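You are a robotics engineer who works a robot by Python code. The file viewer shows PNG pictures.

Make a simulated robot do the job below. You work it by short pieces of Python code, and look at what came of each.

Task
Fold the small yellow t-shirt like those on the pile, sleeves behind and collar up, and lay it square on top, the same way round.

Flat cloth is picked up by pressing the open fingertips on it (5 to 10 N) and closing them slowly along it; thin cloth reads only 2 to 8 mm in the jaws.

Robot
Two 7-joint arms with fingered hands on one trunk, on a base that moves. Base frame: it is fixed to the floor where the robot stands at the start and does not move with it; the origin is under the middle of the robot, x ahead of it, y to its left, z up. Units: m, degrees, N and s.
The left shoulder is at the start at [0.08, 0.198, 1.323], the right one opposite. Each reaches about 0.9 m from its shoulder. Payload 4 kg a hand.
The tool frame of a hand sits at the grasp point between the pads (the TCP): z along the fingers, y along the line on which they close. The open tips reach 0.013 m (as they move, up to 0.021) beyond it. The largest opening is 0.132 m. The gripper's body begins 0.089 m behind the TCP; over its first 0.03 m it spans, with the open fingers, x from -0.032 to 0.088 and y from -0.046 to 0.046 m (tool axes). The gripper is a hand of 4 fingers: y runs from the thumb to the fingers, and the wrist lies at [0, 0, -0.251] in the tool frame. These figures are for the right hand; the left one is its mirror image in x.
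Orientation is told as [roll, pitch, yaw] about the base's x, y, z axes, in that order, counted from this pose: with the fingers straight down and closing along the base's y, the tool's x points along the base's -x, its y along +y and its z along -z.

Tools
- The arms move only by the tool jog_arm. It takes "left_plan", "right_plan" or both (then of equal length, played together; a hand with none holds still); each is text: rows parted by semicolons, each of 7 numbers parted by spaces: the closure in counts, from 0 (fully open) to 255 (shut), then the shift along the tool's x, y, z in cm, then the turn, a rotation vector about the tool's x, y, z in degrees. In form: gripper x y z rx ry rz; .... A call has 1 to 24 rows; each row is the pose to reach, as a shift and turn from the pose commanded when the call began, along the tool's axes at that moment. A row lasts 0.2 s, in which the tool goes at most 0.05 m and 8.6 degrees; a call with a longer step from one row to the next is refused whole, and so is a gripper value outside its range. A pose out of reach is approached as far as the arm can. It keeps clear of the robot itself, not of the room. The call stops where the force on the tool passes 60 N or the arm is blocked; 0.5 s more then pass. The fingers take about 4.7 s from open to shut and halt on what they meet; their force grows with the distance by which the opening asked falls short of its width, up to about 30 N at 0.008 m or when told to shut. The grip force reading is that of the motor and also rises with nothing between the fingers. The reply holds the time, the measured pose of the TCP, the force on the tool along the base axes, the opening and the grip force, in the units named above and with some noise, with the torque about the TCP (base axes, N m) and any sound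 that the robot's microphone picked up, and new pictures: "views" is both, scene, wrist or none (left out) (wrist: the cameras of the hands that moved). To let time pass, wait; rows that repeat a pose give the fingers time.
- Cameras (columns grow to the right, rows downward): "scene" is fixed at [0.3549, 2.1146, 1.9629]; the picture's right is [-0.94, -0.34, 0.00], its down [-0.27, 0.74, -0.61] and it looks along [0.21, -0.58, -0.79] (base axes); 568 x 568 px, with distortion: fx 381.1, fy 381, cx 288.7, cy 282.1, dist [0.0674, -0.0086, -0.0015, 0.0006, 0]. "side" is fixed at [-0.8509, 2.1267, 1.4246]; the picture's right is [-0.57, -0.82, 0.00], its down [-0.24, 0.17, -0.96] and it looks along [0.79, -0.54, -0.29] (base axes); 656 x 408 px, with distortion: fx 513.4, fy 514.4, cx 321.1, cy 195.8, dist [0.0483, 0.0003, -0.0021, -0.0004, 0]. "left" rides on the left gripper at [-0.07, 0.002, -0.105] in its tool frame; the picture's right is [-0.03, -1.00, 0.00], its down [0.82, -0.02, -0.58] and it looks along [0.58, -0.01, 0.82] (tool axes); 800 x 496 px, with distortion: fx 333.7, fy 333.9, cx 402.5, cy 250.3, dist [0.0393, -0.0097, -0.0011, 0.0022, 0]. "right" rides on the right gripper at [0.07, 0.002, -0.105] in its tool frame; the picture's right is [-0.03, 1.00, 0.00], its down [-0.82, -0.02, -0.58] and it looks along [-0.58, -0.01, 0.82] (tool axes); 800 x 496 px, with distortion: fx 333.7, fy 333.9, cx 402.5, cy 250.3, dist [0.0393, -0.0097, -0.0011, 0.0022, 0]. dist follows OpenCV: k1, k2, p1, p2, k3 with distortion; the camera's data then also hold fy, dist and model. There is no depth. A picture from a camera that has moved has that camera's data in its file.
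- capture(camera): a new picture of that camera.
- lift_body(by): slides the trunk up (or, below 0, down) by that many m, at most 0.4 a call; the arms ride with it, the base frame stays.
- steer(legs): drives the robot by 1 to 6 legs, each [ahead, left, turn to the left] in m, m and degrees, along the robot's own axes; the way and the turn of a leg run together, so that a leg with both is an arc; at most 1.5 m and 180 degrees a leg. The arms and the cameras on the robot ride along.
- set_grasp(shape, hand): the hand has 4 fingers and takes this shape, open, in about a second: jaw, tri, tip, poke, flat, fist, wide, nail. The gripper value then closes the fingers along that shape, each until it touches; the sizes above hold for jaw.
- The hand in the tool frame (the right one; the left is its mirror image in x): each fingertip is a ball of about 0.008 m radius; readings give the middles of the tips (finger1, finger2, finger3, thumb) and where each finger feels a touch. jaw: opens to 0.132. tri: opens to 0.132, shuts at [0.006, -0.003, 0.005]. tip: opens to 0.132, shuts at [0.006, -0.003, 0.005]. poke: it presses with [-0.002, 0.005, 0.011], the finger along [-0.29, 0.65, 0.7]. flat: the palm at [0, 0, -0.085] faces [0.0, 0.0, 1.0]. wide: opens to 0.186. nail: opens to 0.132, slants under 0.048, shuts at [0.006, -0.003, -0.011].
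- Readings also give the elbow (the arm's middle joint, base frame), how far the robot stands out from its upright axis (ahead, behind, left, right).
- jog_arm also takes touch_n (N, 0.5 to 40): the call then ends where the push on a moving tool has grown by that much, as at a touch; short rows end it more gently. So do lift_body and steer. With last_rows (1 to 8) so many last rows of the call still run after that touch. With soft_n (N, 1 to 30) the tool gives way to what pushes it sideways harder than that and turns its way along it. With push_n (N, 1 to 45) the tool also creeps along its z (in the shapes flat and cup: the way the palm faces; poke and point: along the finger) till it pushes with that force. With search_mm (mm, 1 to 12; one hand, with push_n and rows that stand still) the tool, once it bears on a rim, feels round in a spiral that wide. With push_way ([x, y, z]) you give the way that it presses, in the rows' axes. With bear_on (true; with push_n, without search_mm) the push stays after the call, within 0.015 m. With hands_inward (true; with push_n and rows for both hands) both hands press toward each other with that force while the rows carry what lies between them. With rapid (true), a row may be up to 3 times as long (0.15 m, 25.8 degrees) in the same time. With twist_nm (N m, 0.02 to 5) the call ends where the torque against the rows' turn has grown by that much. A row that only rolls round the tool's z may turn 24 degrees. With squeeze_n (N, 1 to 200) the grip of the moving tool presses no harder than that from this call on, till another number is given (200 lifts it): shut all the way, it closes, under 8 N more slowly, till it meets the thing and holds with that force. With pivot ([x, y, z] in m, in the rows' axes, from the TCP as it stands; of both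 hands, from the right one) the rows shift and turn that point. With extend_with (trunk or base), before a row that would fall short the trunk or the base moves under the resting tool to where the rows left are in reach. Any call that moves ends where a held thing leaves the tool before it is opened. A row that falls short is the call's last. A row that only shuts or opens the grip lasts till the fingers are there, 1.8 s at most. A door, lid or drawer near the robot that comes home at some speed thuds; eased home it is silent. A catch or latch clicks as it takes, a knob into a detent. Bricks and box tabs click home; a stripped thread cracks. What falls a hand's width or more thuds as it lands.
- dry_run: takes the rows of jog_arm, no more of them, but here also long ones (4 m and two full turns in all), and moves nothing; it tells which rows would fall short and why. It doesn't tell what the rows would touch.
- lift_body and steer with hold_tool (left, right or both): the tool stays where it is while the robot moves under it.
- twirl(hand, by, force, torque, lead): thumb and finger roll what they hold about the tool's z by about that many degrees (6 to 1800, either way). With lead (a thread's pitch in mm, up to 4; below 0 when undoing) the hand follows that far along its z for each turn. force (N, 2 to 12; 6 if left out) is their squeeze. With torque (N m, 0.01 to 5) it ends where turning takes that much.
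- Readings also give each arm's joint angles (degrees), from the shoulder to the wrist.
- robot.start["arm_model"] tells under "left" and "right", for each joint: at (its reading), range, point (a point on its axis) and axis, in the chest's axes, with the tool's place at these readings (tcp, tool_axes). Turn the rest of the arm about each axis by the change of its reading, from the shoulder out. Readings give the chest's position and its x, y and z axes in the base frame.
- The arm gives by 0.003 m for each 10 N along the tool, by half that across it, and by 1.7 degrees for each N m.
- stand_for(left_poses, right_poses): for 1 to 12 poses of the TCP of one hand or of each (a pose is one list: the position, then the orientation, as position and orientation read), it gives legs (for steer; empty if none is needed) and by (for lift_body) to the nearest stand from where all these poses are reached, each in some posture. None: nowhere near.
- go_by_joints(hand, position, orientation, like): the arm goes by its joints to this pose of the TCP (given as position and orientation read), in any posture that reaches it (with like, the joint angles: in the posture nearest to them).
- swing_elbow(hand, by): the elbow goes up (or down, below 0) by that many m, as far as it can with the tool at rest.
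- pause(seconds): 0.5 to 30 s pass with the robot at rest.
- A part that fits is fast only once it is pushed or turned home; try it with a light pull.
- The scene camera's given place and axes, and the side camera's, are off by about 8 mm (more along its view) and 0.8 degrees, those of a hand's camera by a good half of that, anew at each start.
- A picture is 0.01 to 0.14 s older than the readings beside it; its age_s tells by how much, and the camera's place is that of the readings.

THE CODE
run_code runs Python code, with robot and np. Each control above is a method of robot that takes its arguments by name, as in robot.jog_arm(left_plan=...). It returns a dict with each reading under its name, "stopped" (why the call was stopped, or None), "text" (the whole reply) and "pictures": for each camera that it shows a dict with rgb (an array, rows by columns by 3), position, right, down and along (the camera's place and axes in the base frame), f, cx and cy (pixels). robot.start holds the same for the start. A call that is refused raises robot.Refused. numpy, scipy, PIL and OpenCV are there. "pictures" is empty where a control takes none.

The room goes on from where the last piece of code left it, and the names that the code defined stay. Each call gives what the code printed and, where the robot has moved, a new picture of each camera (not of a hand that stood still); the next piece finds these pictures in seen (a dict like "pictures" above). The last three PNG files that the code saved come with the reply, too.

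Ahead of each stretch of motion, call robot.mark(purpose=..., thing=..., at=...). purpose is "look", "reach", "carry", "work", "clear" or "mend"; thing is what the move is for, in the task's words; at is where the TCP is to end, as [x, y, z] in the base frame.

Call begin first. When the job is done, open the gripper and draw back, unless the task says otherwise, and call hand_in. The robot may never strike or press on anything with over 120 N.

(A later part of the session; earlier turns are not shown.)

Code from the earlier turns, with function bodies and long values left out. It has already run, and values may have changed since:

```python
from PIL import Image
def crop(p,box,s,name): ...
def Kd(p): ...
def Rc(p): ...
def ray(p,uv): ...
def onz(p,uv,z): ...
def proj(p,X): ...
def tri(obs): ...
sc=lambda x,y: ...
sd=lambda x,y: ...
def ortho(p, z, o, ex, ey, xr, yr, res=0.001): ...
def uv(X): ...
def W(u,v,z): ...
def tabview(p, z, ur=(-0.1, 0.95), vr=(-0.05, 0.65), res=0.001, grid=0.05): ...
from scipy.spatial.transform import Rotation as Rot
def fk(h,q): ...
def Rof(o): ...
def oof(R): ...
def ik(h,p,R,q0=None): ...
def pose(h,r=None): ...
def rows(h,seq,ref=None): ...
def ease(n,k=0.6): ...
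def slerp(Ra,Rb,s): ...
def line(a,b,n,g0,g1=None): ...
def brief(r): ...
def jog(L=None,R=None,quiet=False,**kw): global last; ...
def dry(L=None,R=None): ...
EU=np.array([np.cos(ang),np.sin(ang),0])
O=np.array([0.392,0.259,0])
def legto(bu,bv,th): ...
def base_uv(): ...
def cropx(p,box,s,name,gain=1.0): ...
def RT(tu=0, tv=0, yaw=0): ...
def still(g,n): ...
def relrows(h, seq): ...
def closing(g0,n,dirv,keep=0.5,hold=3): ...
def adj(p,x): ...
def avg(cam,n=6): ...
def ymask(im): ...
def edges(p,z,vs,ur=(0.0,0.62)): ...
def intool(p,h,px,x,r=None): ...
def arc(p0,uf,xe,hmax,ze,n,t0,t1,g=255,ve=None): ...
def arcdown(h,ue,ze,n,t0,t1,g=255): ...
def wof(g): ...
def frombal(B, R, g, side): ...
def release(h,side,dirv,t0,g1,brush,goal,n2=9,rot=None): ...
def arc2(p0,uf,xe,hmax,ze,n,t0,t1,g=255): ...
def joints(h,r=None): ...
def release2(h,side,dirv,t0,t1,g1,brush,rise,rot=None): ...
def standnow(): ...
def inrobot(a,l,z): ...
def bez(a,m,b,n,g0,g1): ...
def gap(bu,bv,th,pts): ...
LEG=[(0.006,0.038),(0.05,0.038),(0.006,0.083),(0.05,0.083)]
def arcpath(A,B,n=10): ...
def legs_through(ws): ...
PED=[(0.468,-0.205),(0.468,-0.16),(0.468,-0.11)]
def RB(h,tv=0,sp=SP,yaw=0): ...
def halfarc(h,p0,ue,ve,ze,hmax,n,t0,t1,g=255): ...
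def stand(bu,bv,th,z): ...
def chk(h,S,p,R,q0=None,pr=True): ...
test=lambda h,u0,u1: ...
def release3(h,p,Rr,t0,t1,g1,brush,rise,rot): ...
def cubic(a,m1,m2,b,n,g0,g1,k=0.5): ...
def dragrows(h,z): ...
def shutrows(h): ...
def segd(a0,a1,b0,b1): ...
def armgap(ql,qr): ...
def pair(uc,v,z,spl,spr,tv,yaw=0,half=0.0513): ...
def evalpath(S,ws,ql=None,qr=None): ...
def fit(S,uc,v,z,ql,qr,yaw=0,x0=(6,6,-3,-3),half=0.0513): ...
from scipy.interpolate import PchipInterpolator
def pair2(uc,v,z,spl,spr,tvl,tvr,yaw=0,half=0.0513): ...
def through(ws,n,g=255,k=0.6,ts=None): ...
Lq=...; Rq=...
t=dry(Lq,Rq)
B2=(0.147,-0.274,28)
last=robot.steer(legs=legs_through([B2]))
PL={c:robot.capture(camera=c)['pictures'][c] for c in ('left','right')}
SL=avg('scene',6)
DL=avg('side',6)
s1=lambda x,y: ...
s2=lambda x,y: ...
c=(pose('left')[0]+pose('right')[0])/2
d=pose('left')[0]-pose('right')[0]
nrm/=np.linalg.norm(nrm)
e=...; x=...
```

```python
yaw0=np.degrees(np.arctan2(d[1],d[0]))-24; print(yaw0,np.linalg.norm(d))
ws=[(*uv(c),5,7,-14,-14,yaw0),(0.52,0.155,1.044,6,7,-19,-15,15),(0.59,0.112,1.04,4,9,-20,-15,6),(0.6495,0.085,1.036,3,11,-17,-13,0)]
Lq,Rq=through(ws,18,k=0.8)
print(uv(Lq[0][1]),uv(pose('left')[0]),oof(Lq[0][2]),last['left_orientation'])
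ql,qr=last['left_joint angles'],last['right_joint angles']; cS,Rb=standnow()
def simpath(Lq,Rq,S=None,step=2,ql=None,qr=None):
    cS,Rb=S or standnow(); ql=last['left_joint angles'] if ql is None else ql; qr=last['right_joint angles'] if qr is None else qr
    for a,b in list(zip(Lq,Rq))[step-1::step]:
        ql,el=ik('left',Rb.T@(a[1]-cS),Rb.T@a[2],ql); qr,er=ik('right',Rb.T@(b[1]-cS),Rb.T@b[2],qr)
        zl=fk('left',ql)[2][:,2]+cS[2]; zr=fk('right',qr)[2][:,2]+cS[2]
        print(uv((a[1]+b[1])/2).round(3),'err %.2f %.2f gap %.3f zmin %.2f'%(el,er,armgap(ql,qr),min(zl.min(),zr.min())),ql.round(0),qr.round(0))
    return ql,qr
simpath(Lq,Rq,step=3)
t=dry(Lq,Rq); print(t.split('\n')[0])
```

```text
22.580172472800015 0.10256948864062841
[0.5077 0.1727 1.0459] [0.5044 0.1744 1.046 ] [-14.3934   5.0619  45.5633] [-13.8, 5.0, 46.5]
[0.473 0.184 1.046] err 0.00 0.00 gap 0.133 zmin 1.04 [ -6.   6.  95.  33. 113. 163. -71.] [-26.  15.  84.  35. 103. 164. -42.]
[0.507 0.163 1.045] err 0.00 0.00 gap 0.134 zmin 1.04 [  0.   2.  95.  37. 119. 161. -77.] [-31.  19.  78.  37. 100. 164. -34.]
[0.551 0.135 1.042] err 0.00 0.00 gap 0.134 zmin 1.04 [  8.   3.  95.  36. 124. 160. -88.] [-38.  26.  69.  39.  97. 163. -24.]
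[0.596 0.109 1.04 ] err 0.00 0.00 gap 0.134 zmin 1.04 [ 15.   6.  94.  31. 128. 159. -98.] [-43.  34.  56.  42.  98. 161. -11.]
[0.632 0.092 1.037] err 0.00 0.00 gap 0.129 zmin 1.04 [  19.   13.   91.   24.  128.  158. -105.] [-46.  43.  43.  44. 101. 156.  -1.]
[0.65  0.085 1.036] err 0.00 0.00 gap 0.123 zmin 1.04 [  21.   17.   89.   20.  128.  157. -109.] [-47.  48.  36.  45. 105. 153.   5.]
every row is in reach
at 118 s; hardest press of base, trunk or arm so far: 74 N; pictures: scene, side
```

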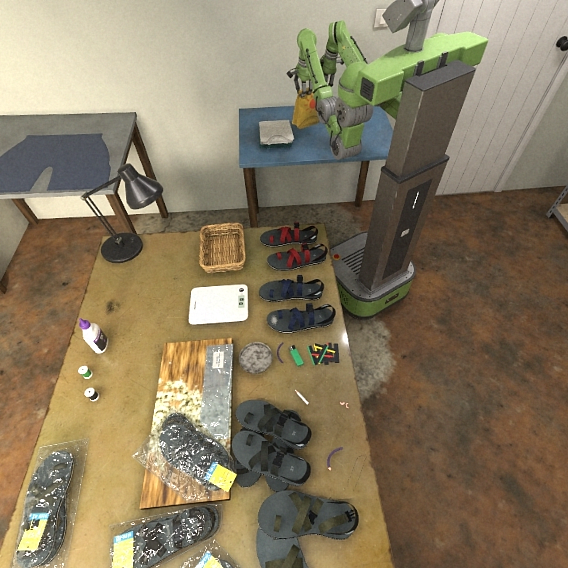

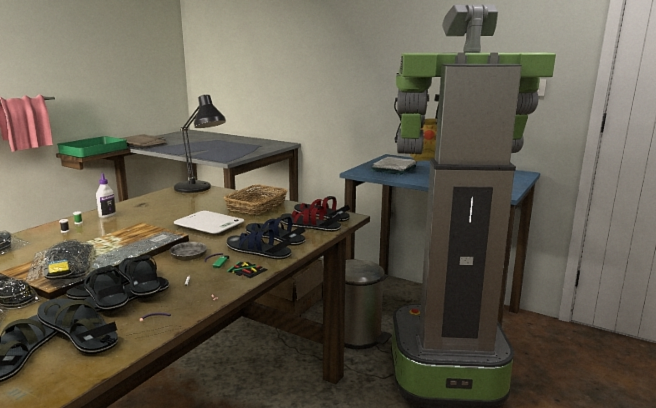

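```python
ws=[(*uv(c),5,7,-14,-14,yaw0),(0.52,0.155,1.043,6,8,-19,-14,15),(0.59,0.112,1.038,5,10.5,-20,-13,6),(0.6495,0.085,1.032,4,13,-16,-10,0)]
Lq,Rq=through(ws,18,k=0.8); simpath(Lq,Rq,step=6)
t=dry(Lq,Rq); print(t.split('\n')[0])
if t.startswith('every'):
    r=jog(Lq,Rq,views='both'); PM=r['pictures']
    SM=avg('scene',6); DM=avg('side',6)
    crop(SM,(225,40,345,170),8,'a.png'); crop(DM,(320,80,450,200),8,'b.png')
```

```text
[0.507 0.163 1.044] err 0.00 0.00 gap 0.136 zmin 1.04 [  0.   2.  95.  37. 119. 161. -77.] [-31.  19.  78.  37. 101. 164. -34.]
[0.596 0.109 1.038] err 0.00 0.00 gap 0.141 zmin 1.04 [ 15.   7.  94.  30. 129. 158. -97.] [-42.  34.  56.  43. 101. 160. -10.]
[0.65  0.085 1.032] err 0.00 0.00 gap 0.134 zmin 1.04 [  21.   19.   89.   18.  128.  157. -109.] [-46.  46.  38.  45. 110. 152.   7.]
every row is in reach
t 122.3 stopped None base [0.4145, 0.5708, -37.9] chest [0.4192, 0.5692, 1.2053] out [0.63, 0.28, 0.43, 0.29]
  left uv [0.701  0.0851 1.0317] o [-16.1, 3.7, 23.6] F [-0.8, -0.8, -0.6] w 0.0132 g 30.6 q [20.5, 17.6, 87.8, 20.6, 126.2, 159.4, -110.2]
  right uv [0.598  0.0858 1.0321] o [-10.4, -12.8, 25.3] F [0.3, 0.1, -1.3] w 0.0149 g 30.4 q [-45.9, 42.1, 52.1, 30.8, 118.6, 141.1, 16.1]
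at 123 s; hardest press of base, trunk or arm so far: 74 N; pictures: scene, right, left, side, a.png, b.png
```

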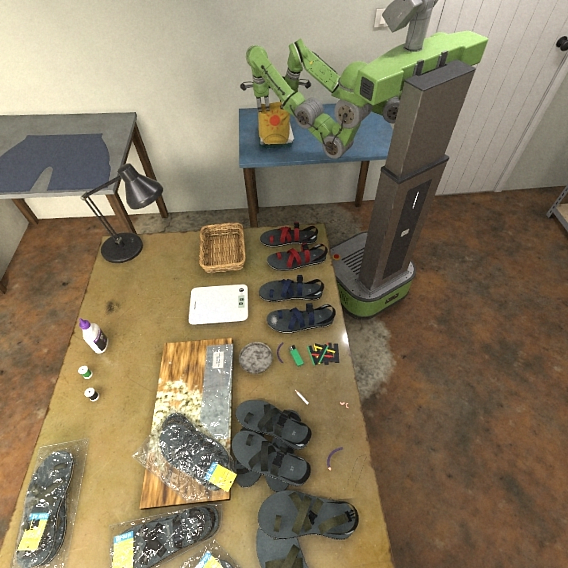

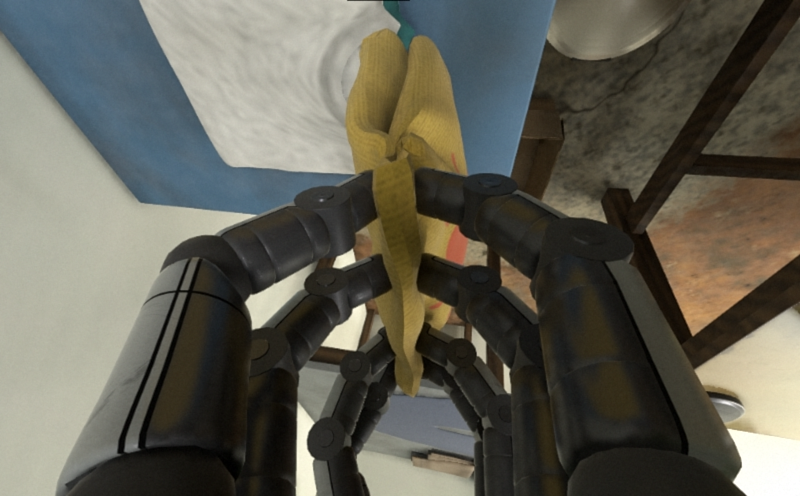

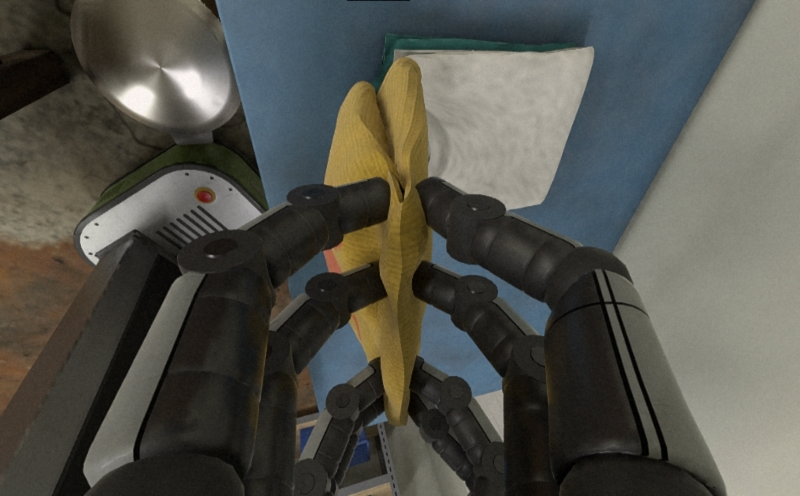

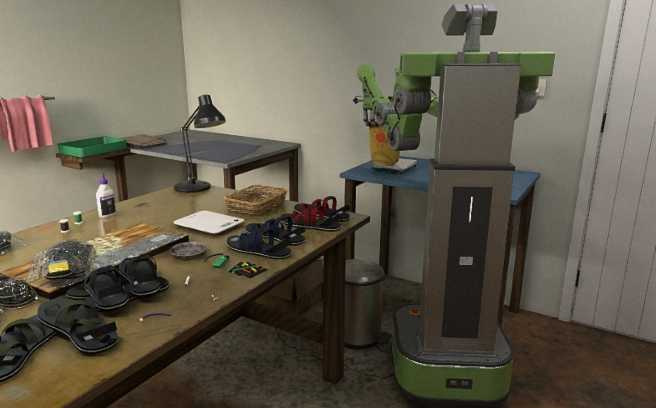

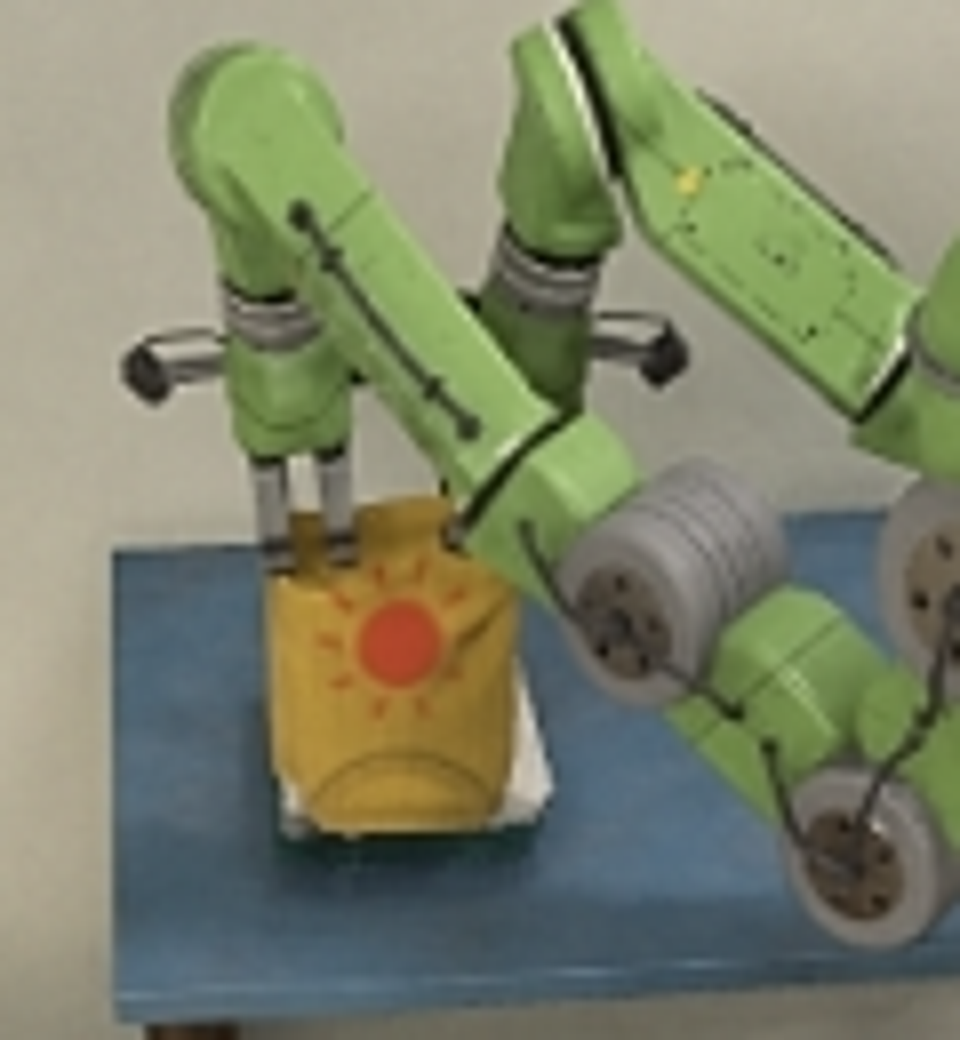

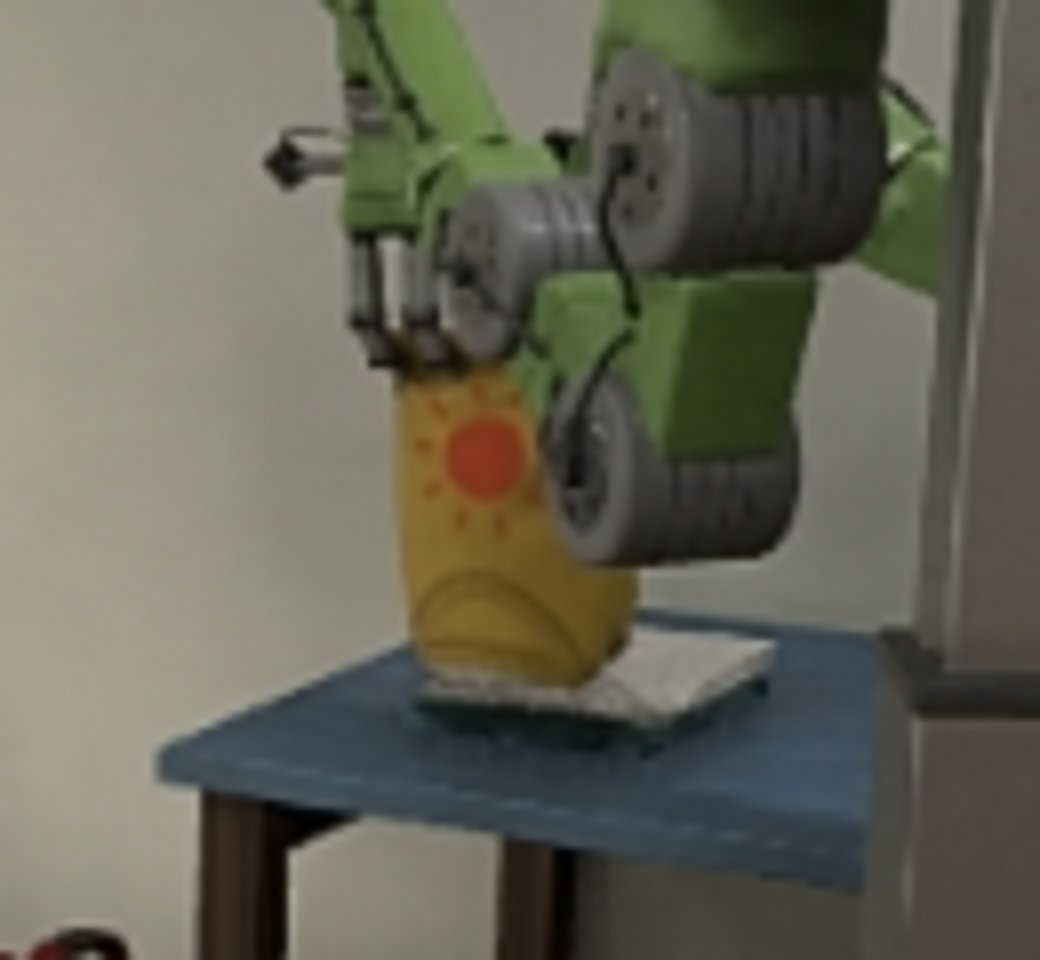

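```python
for c_,pxs in (('left',[(405,58),(392,66),(420,66),(362,82),(345,98),(376,90),(428,130),(325,190)]),('right',[(385,30),(362,45),(405,42),(420,36),(440,50),(346,120)])):
    for px in pxs: print(c_,px,uv(onz(PM[c_],px,0.86)).round(3),uv(onz(PM[c_],px,0.88)).round(3))
s1=lambda x,y:(225+(x+.5)/8-.5,40+(y+.5)/8-.5); s2=lambda x,y:(320+(x+.5)/8-.5,80+(y+.5)/8-.5)
for n,a,b in [('sun',(400,642),(487,457)),('neck+u',(325,828),(435,672)),('neck-u',(485,826),(585,686)),('collar apex',(405,757),(478,572))]:
    X,e=tri([(SM,s1(*a)),(DM,s2(*b))]); print(n,uv(X),e)
tabview(PM['left'],0.815,(0.5,0.8),(0.0,0.42),0.0005,0.02).save('a.png')
```

```text
left (405, 58) [0.731 0.134 0.86 ] [0.735 0.128 0.88 ]
left (392, 66) [0.726 0.124 0.86 ] [0.73  0.119 0.88 ]
left (420, 66) [0.726 0.146 0.86 ] [0.73  0.139 0.88 ]
left (362, 82) [0.716 0.102 0.86 ] [0.721 0.098 0.88 ]
left (345, 98) [0.706 0.088 0.86 ] [0.711 0.086 0.88 ]
left (376, 90) [0.711 0.112 0.86 ] [0.716 0.108 0.88 ]
left (428, 130) [0.678 0.157 0.86 ] [0.686 0.149 0.88 ]
left (325, 190) [0.632 0.065 0.86 ] [0.643 0.064 0.88 ]
right (385, 30) [0.578 0.127 0.86 ] [0.573 0.122 0.88 ]
right (362, 45) [0.587 0.144 0.86 ] [0.581 0.138 0.88 ]
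right (405, 42) [0.585 0.113 0.86 ] [0.579 0.11  0.88 ]
right (420, 36) [0.582 0.103 0.86 ] [0.576 0.1   0.88 ]
right (440, 50) [0.59  0.089 0.86 ] [0.583 0.087 0.88 ]
right (346, 120) [0.642 0.166 0.86 ] [0.632 0.158 0.88 ]
sun [0.6568 0.0586 0.9813] [0.0004, 0.0004]
neck+u [0.7096 0.1083 0.8307] [0.0004, 0.0004]
neck-u [0.6035 0.0969 0.8353] [0.0022, 0.0022]
collar apex [0.6569 0.0521 0.9111] [0.0002, 0.0002]
at 123 s; hardest press of base, trunk or arm so far: 74 N; pictures: a.png
```

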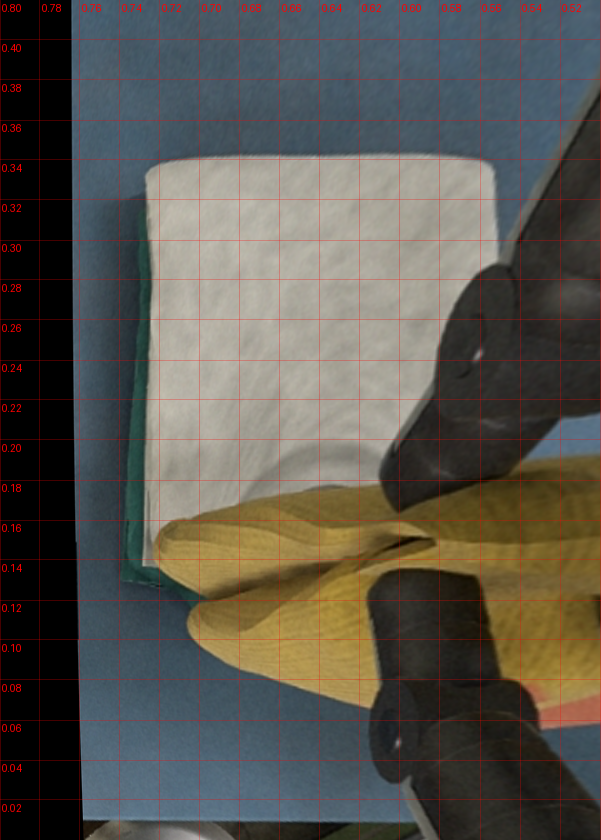

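```python
ws=[(0.6495,0.0855,1.032,4,13,-16,-10,0),(0.646,0.05,1.022,4,14,-17,-8,0)]
Lq,Rq=through(ws,5,k=0.9); ql,qr=simpath(Lq,Rq,step=5)
t=dry(Lq,Rq); print(t.split('\n')[0])
cS,Rb=standnow(); S2=(cS-[0,0,0.04],Rb)
lay=[(0.646,0.05,0.982,4,14,-17,-8,0),(0.646,0.11,0.982,4,13,-16,-10,0),(0.646,0.165,0.972,3.5,12.5,-15,-12,0),(0.646,0.22,0.938,3,12.5,-14,-13,0),(0.646,0.27,0.893,2,13.5,-15,-15,0),(0.646,0.315,0.852,-1,16,-21,-20,0)]
La,Ra=through(lay,22,k=0.6); simpath(La,Ra,S2,2,ql,qr);
```

```text
[0.646 0.05  1.022] err 0.00 0.00 gap 0.138 zmin 1.04 [  24.    8.   95.   24.  125.  162. -115.] [-48.  37.  55.  34. 119. 143.  18.]
every row is in reach
[0.646 0.065 0.982] err 0.00 0.00 gap 0.138 zmin 1.00 [  22.   11.   91.   24.  125.  162. -114.] [-47.  38.  54.  33. 119. 142.  17.]
[0.646 0.087 0.982] err 0.00 0.00 gap 0.138 zmin 1.00 [  20.   16.   85.   25.  126.  160. -111.] [-45.  40.  52.  33. 120. 141.  17.]
[0.646 0.116 0.982] err 0.00 0.00 gap 0.138 zmin 1.01 [  17.   22.   78.   26.  127.  158. -106.] [-43.  43.  49.  32. 122. 138.  16.]
[0.646 0.149 0.976] err 0.00 0.00 gap 0.136 zmin 1.02 [  15.   30.   68.   28.  129.  154. -101.] [-40.  46.  45.  31. 124. 134.  16.]
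[0.646 0.183 0.964] err 0.00 0.00 gap 0.136 zmin 1.03 [ 12.  37.  57.  29. 133. 148. -94.] [-37.  48.  40.  31. 127. 129.  17.]
[0.646 0.214 0.942] err 0.00 0.00 gap 0.136 zmin 1.04 [ 10.  43.  46.  30. 138. 139. -87.] [-35.  51.  34.  31. 132. 123.  19.]
[0.646 0.242 0.919] err 0.00 0.00 gap 0.137 zmin 1.05 [  8.  48.  36.  30. 143. 131. -80.] [-33.  53.  29.  31. 136. 116.  21.]
[0.646 0.266 0.896] err 0.00 0.00 gap 0.139 zmin 1.06 [  6.  53.  27.  29. 148. 122. -74.] [-31.  54.  24.  30. 139. 109.  23.]
[0.646 0.288 0.877] err 0.00 0.00 gap 0.139 zmin 1.05 [  5.  56.  21.  28. 153. 113. -69.] [-30.  55.  20.  30. 142. 102.  25.]
[0.646 0.304 0.862] err 0.00 0.00 gap 0.139 zmin 1.03 [  5.  57.  18.  29. 156. 106. -65.] [-29.  56.  18.  31. 144.  97.  27.]
[0.646 0.315 0.852] err 0.00 0.00 gap 0.138 zmin 1.02 [  4.  57.  16.  30. 159. 101. -63.] [-28.  55.  16.  31. 145.  93.  29.]
at 123 s; hardest press of base, trunk or arm so far: 74 N; pictures: scene, side
```

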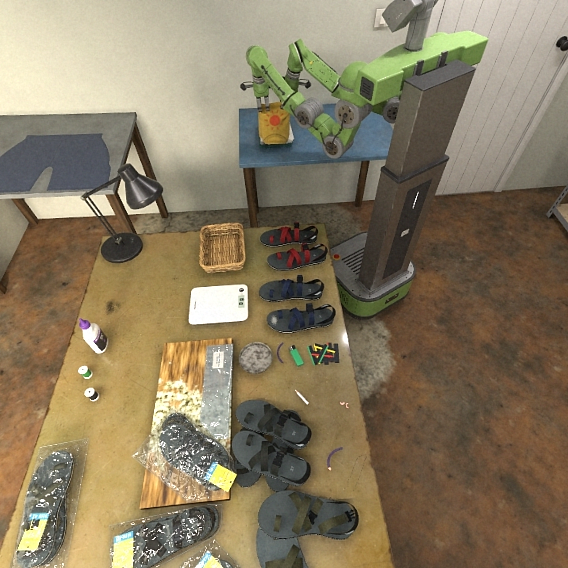

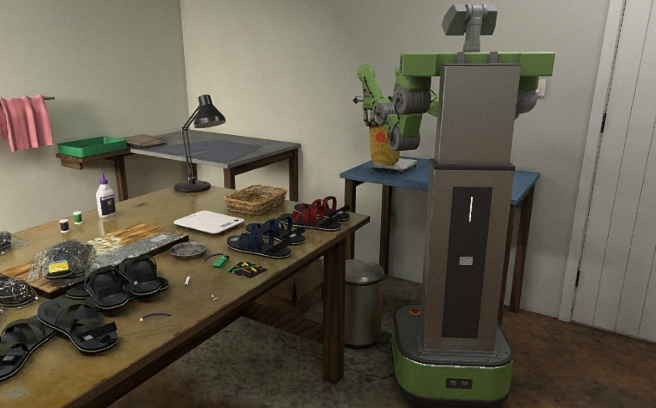

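```python
r=jog(Lq,Rq,quiet=True)
last=robot.lift_body(by=-0.037); brief(last)
cc=uv((pose('left')[0]+pose('right')[0])/2)
lay=[(*cc,4,14,-17,-8,0),(0.646,0.11,0.983,4,13,-16,-10,0),(0.646,0.165,0.970,3.5,12.5,-15,-12,0),(0.646,0.22,0.935,3,12.5,-14,-13,0),(0.646,0.262,0.895,2,13.5,-15,-15,0)]
La,Ra=through(lay,22,k=0.6)
t=dry(La,Ra); print(t.split('\n')[0])
SN0=avg('scene',3); DN0=avg('side',3)
if t.startswith('every'):
    r=jog(La,Ra,views='both'); PN=r['pictures']
    SN=avg('scene',6); DN=avg('side',6)
    im=Image.new('RGB',(1280,1120))
    for i,(a,b) in enumerate(((SN0,DN0),(SN,DN))):
        im.paste(Image.fromarray(a['rgb']).crop((235,95,315,165)).resize((640,560),Image.BICUBIC),(0,560*i)); im.paste(Image.fromarray(b['rgb']).crop((352,115,432,185)).resize((640,560),Image.BICUBIC),(640,560*i))
    im.save('a.png')
    tabview(PN['left'],0.822,(0.5,0.8),(0.04,0.42),0.0005,0.02).save('b.png'); tabview(PN['right'],0.822,(0.5,0.8),(0.04,0.42),0.0005,0.02).save('c.png')
```

```text
t 125.7 stopped None base [0.4145, 0.5708, -37.9] chest [0.4185, 0.5695, 1.168] out [0.6, 0.28, 0.44, 0.29]
  left uv [0.6964 0.05   0.9861] o [-16.8, 4.1, 23.2] F [-0.5, 0.7, 0.1] w 0.0132 g 29.6 q [23.9, 8.1, 95.5, 22.7, 124.6, 162.8, -116.0]
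  right uv [0.5943 0.0497 0.9854] o [-8.0, -14.1, 24.9] F [0.5, 0.9, 0.0] w 0.0149 g 30.2 q [-48.2, 36.5, 56.2, 33.5, 119.1, 143.1, 18.1]
every row is in reach
t 131.1 stopped None base [0.4145, 0.5708, -37.9] chest [0.4198, 0.5681, 1.168] out [0.79, 0.28, 0.34, 0.29]
  left uv [0.6984 0.2626 0.8949] o [-15.2, 2.2, 23.8] F [-1.9, -0.3, 0.5] w 0.0132 g 30.4 q [6.8, 51.1, 27.3, 32.8, 147.6, 123.5, -75.2]
  right uv [0.5958 0.2619 0.8942] o [-14.9, -13.1, 25.9] F [0.3, 0.1, 1.1] w 0.0147 g 29.8 q [-31.4, 53.5, 23.7, 32.2, 138.7, 109.8, 23.1]
at 132 s; hardest press of base, trunk or arm so far: 74 N; pictures: scene, right, left, side, a.png, b.png, c.png
```

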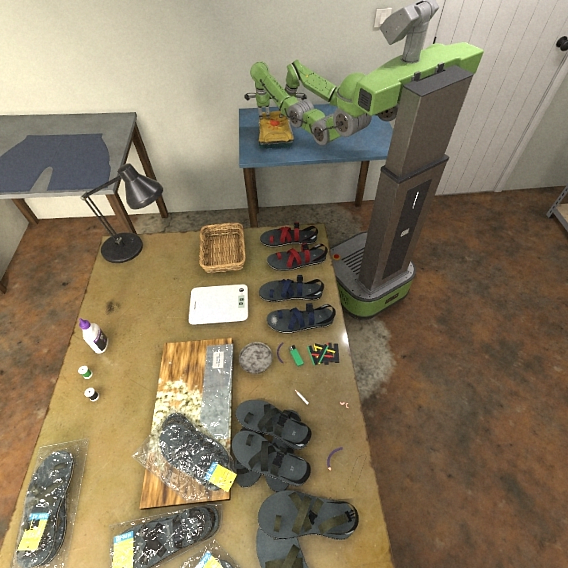

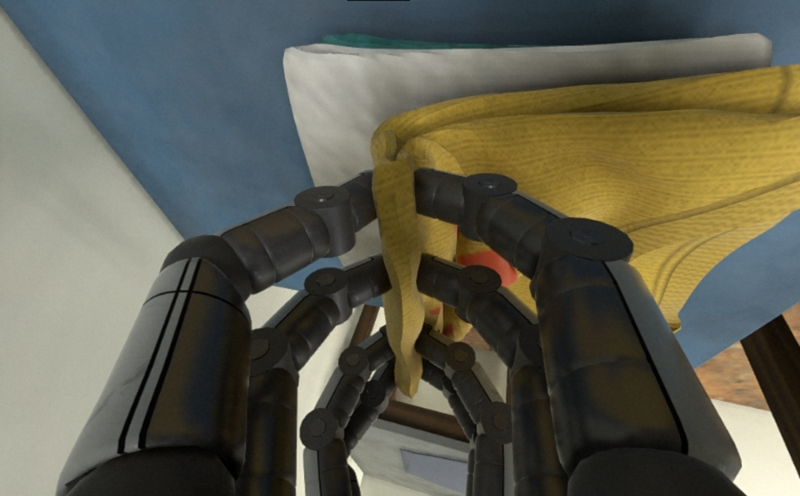

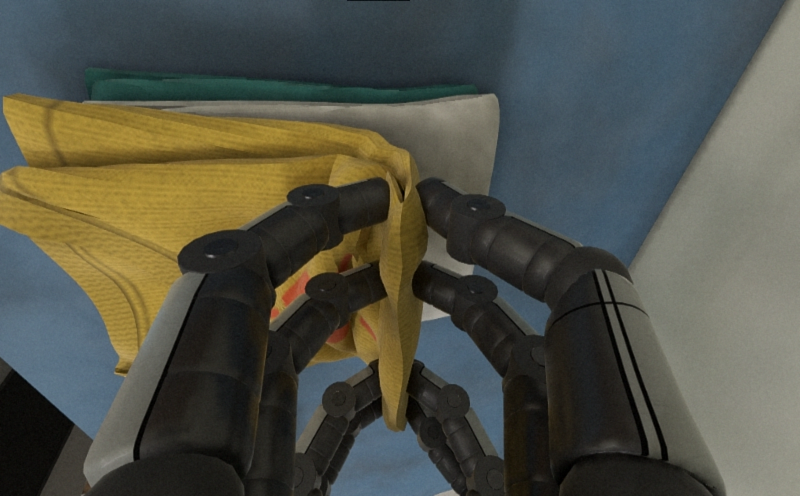

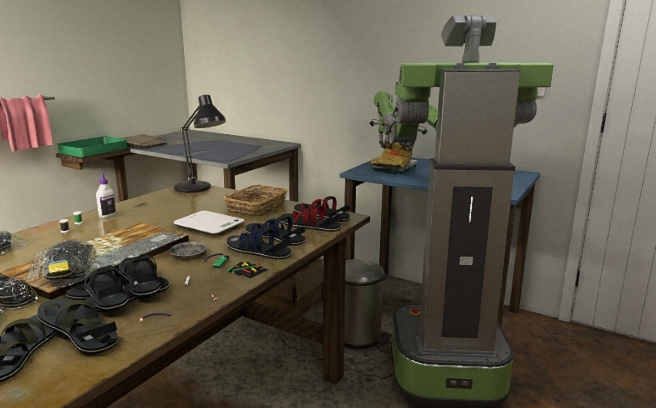

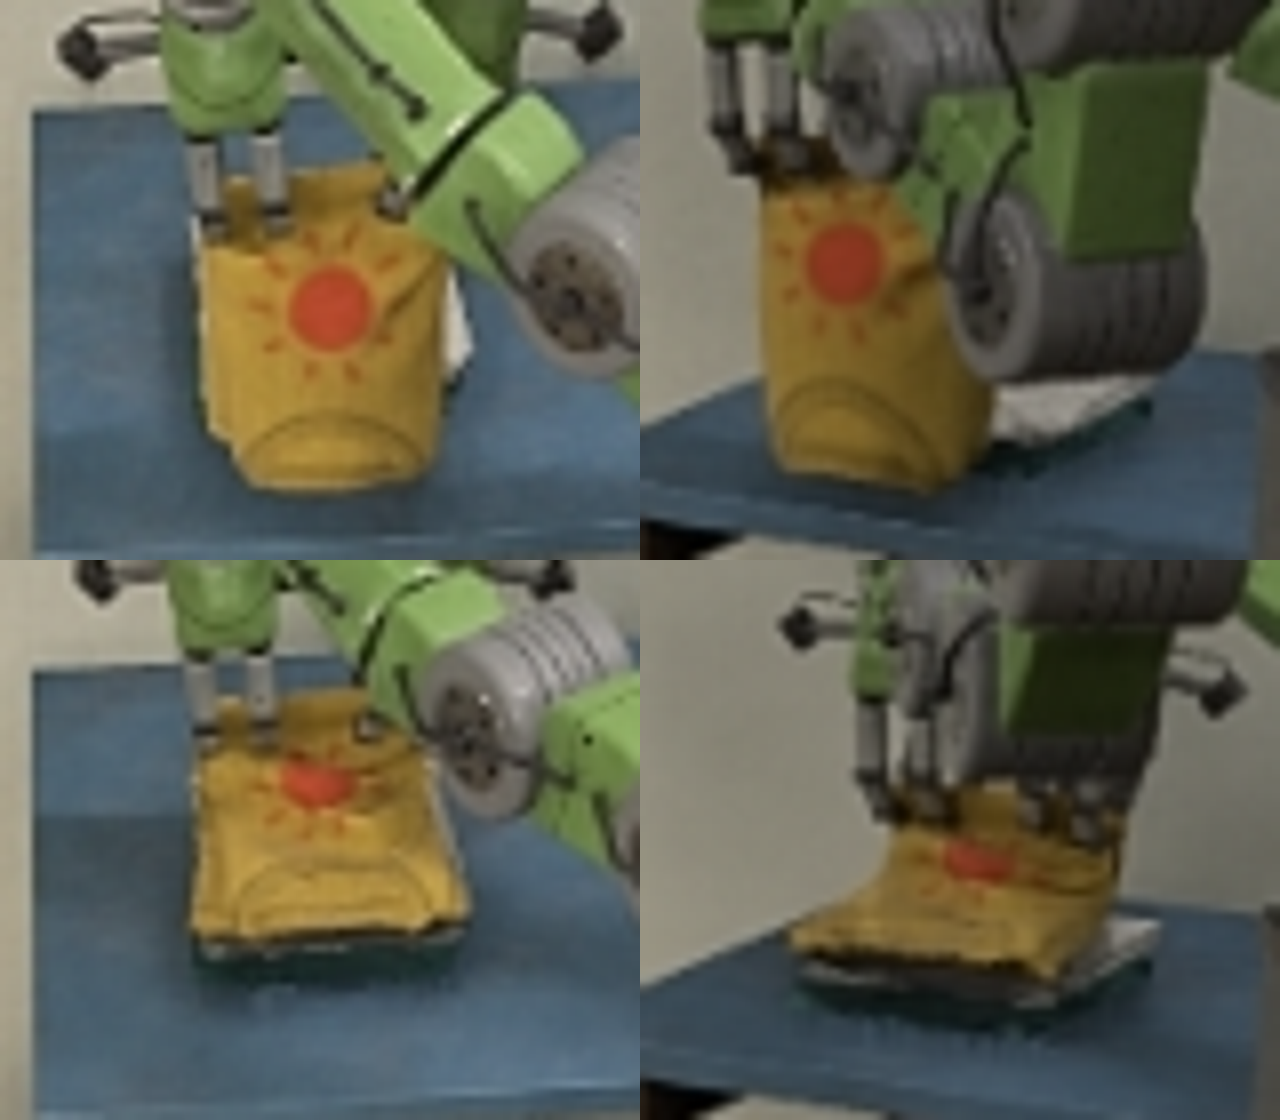

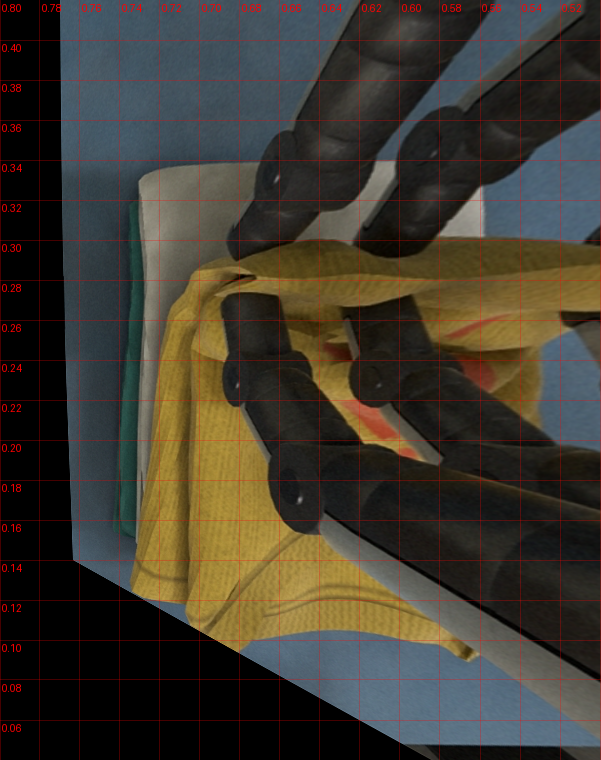

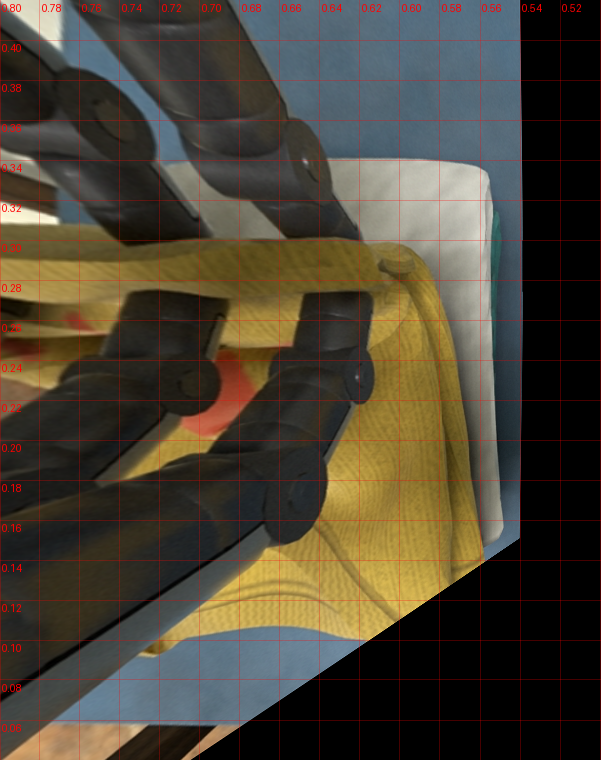

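```python
cc=uv((pose('left')[0]+pose('right')[0])/2)
lay=[(*cc,2,13.5,-15,-15,0),(0.646,0.292,0.873,0.5,14.5,-18,-17.5,0),(0.646,0.318,0.857,-1,15.5,-21,-20,0)]
La,Ra=through(lay,8,k=0.7)
t=dry(La,Ra); print(t.split('\n')[0])
def look(P_,zz=0.83,name='b.png'):
    im=Image.new('RGB',(1200,760)); im.paste(tabview(P_['left'],zz,(0.5,0.8),(0.04,0.42),0.0005,0.02),(0,0)); im.paste(tabview(P_['right'],zz,(0.5,0.8),(0.04,0.42),0.0005,0.02),(600,0)); im.save(name)
def fixedlook(name='a.png',n=6):
    a=avg('scene',n); b=avg('side',n); im=Image.new('RGB',(1440,600))
    im.paste(Image.fromarray(a['rgb']).crop((245,105,305,155)).resize((720,600),Image.BICUBIC),(0,0)); im.paste(Image.fromarray(b['rgb']).crop((365,135,425,185)).resize((720,600),Image.BICUBIC),(720,0)); im.save(name); return a,b
if t.startswith('every'):
    r=jog(La,Ra,views='both'); PO=r['pictures']; SO,DO=fixedlook(); look(PO,0.822)
```

```text
every row is in reach
t 137.2 stopped None base [0.4145, 0.5708, -37.9] chest [0.4195, 0.5681, 1.1652] out [0.83, 0.28, 0.31, 0.29]
  left uv [0.6973 0.3182 0.8577] o [-20.9, -0.9, 24.0] F [-1.5, 0.4, 0.7] w 0.0132 g 29.8 q [4.1, 57.6, 17.1, 27.7, 159.0, 101.1, -63.2]
  right uv [0.5941 0.3183 0.857 ] o [-20.8, -15.4, 26.6] F [0.8, 0.9, -0.7] w 0.0147 g 29.8 q [-28.3, 56.4, 14.3, 32.8, 143.3, 94.4, 28.3]
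at 137 s; hardest press of base, trunk or arm so far: 74 N; pictures: scene, right, left, side, a.png, b.png
```

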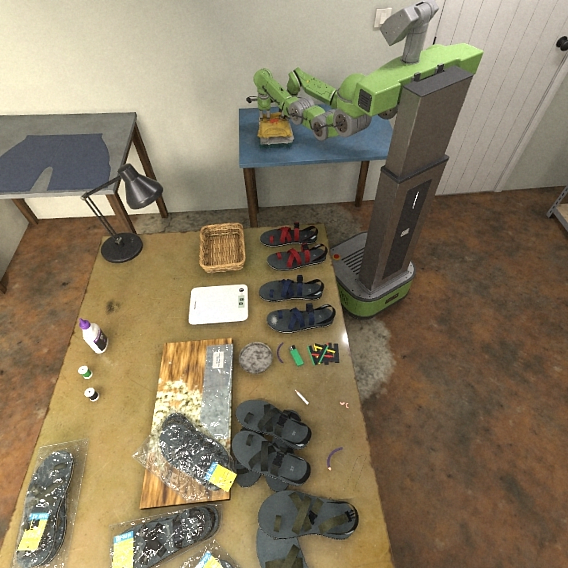

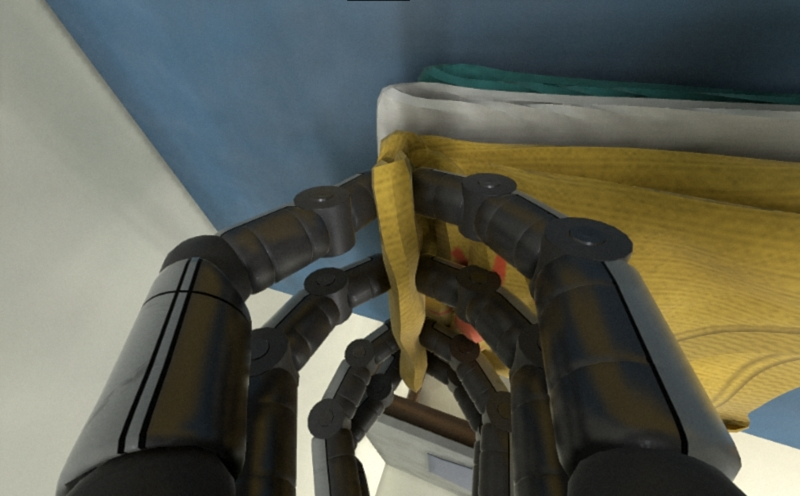

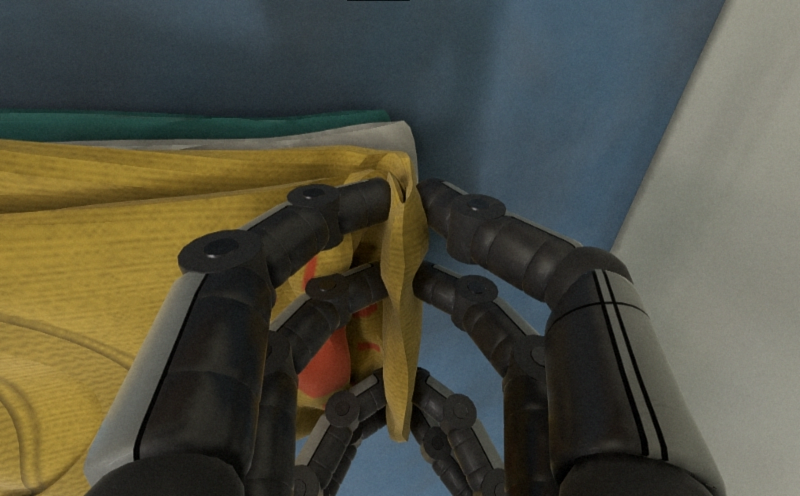

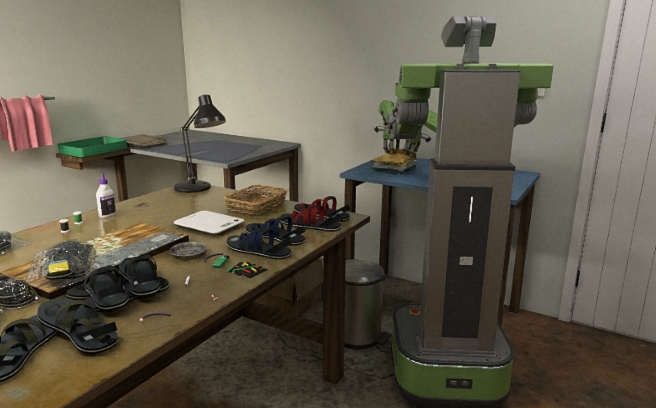

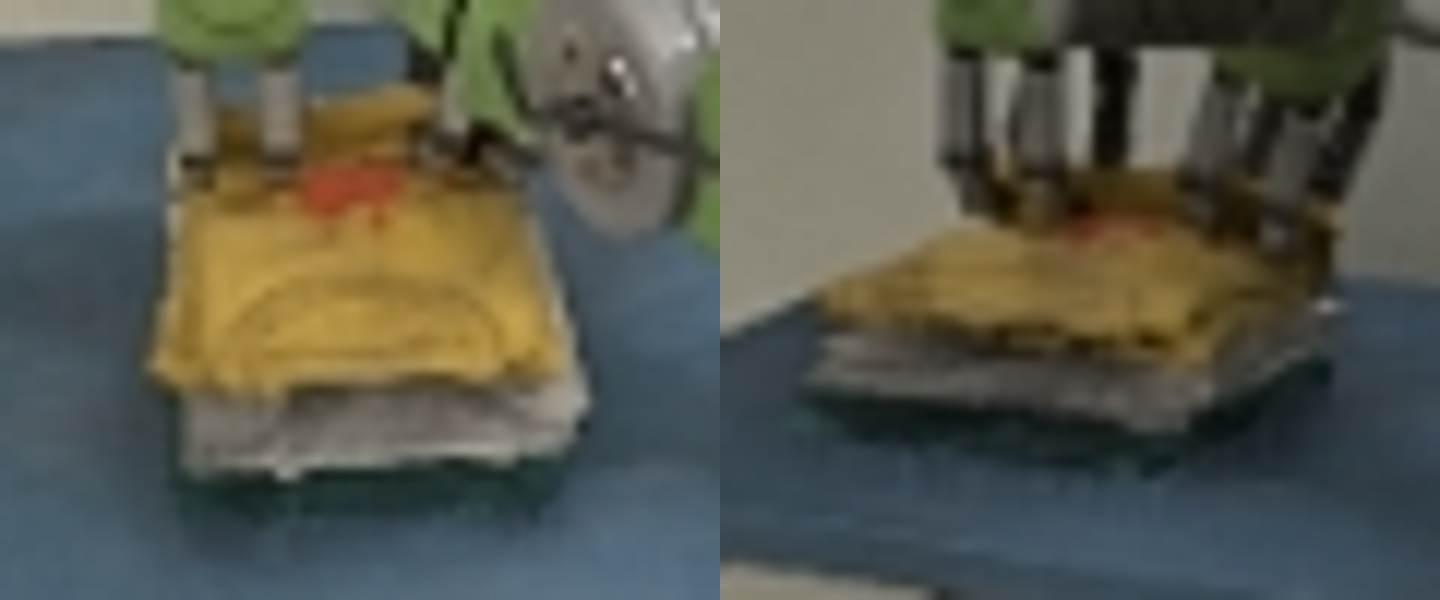

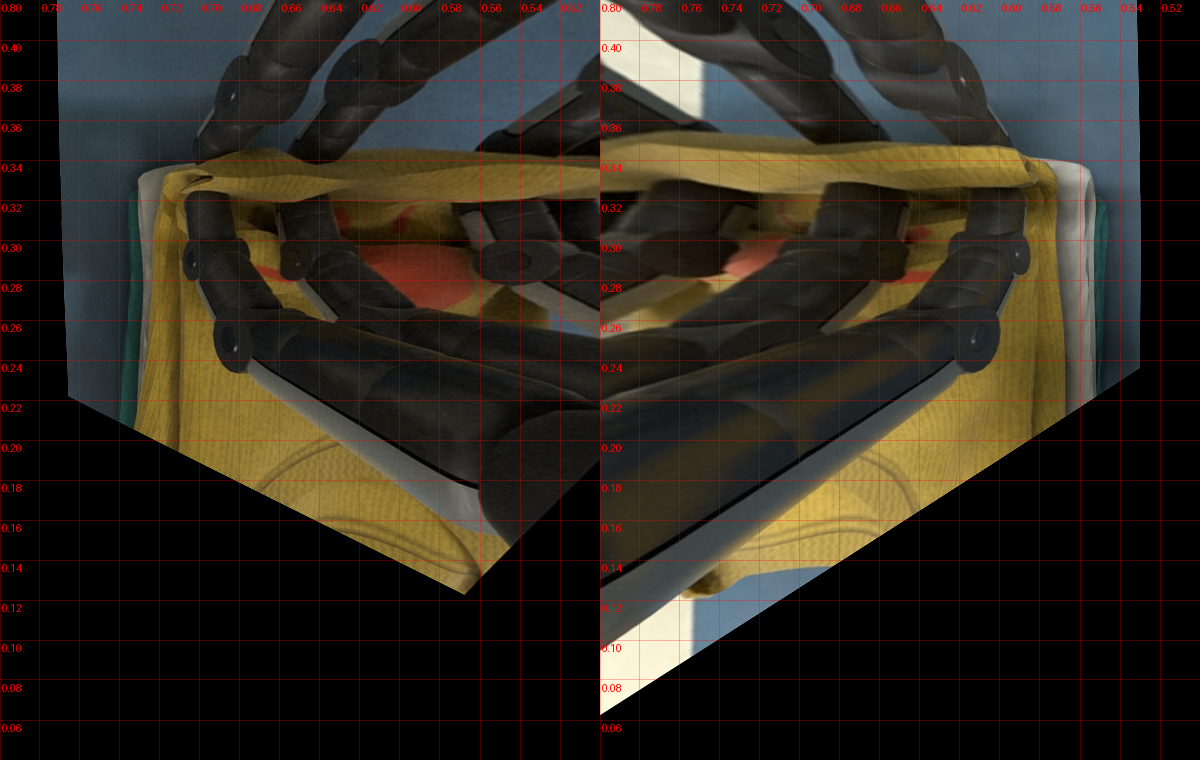

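```python
f1=lambda x,y:(245+(x+.5)/12-.5,105+(y+.5)/12-.5); f2=lambda x,y:(365+(x-720+.5)/12-.5,135+(y+.5)/12-.5)
for n,obs in {'y neck+u':[(SO,f1(232,393)),(DO,f2(918,330)),(PO['right'],(738,426))],'y neck-u':[(SO,f1(485,378)),(DO,f2(1130,358))],'y hem+u':[(SO,f1(152,375)),(DO,f2(815,305))],'y hem-u':[(SO,f1(555,368)),(DO,f2(1205,365))],
 'collar apex':[(SO,f1(370,277)),(PO['right'],(775,330)),(PO['left'],(15,320))],
 'w neck+u':[(SO,f1(288,476)),(DO,f2(905,405))],'w corner-u':[(SO,f1(588,410)),(DO,f2(1185,415))],'w corner+u':[(SO,f1(182,468)),(DO,f2(803,378))]}.items():
    X,e=tri(obs); print(n,uv(X),e)
X,e=tri([(PN['left'],(122,373)),(SN,(235+438/8,95+(928-560)/8))]); print('prev -u neck',uv(X),e)
X,e=tri([(PN['right'],(676,329)),(PN['left'],(0,222))]); print('prev +u neck approx',uv(X),e)
for n,obs in {'apex+u':[(PO['left'],(403,200)),(PO['right'],(416,391))],'apex-u':[(PO['left'],(399,441)),(PO['right'],(392,162))]}.items():
    X,e=tri(obs); print(n,uv(X),e)
for z in (0.82,0.83): print(z,uv(onz(PO['left'],(411,155),z)),uv(onz(PO['left'],(409,123),z-0.008)),uv(onz(PO['right'],(380,140),z)),uv(onz(PO['right'],(378,100),z-0.008)))
cropx(PO['left'],(280,100,460,280),5,'a.png',1.3); cropx(PO['right'],(340,60,540,240),5,'b.png',1.3)
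```

```text
y neck+u [0.704  0.1561 0.8354] [0.0098, 0.0119, 0.0064]
y neck-u [0.6003 0.1698 0.8273] [0.0003, 0.0003]
y hem+u [0.7496 0.1757 0.8324] [0.0015, 0.0015]
y hem-u [0.5684 0.1747 0.8272] [0.0003, 0.0003]
collar apex [0.653  0.1851 0.8386] [0.0263, 0.0214, 0.0232]
w neck+u [0.6916 0.1444 0.8006] [0.0002, 0.0002]
w corner-u [0.5596 0.1447 0.818 ] [0.0062, 0.0062]
w corner+u [0.7391 0.1432 0.8073] [0.001, 0.001]
prev -u neck [0.5806 0.1048 0.8362] [0.0009, 0.0009]
prev +u neck approx [0.6944 0.1135 0.8443] [0.0006, 0.0006]
apex+u [0.721  0.313  0.8723] [0.0013, 0.0013]
apex-u [0.5557 0.3165 0.8615] [0.0001, 0.0001]
0.82 [0.7156 0.3355 0.82  ] [0.7273 0.3373 0.812 ] [0.5782 0.3401 0.82  ] [0.5656 0.3424 0.812 ]
0.83 [0.7193 0.3313 0.83  ] [0.7299 0.3332 0.822 ] [0.5713 0.3351 0.83  ] [0.5601 0.3376 0.822 ]
at 137 s; hardest press of base, trunk or arm so far: 74 N; pictures: a.png, b.png
```

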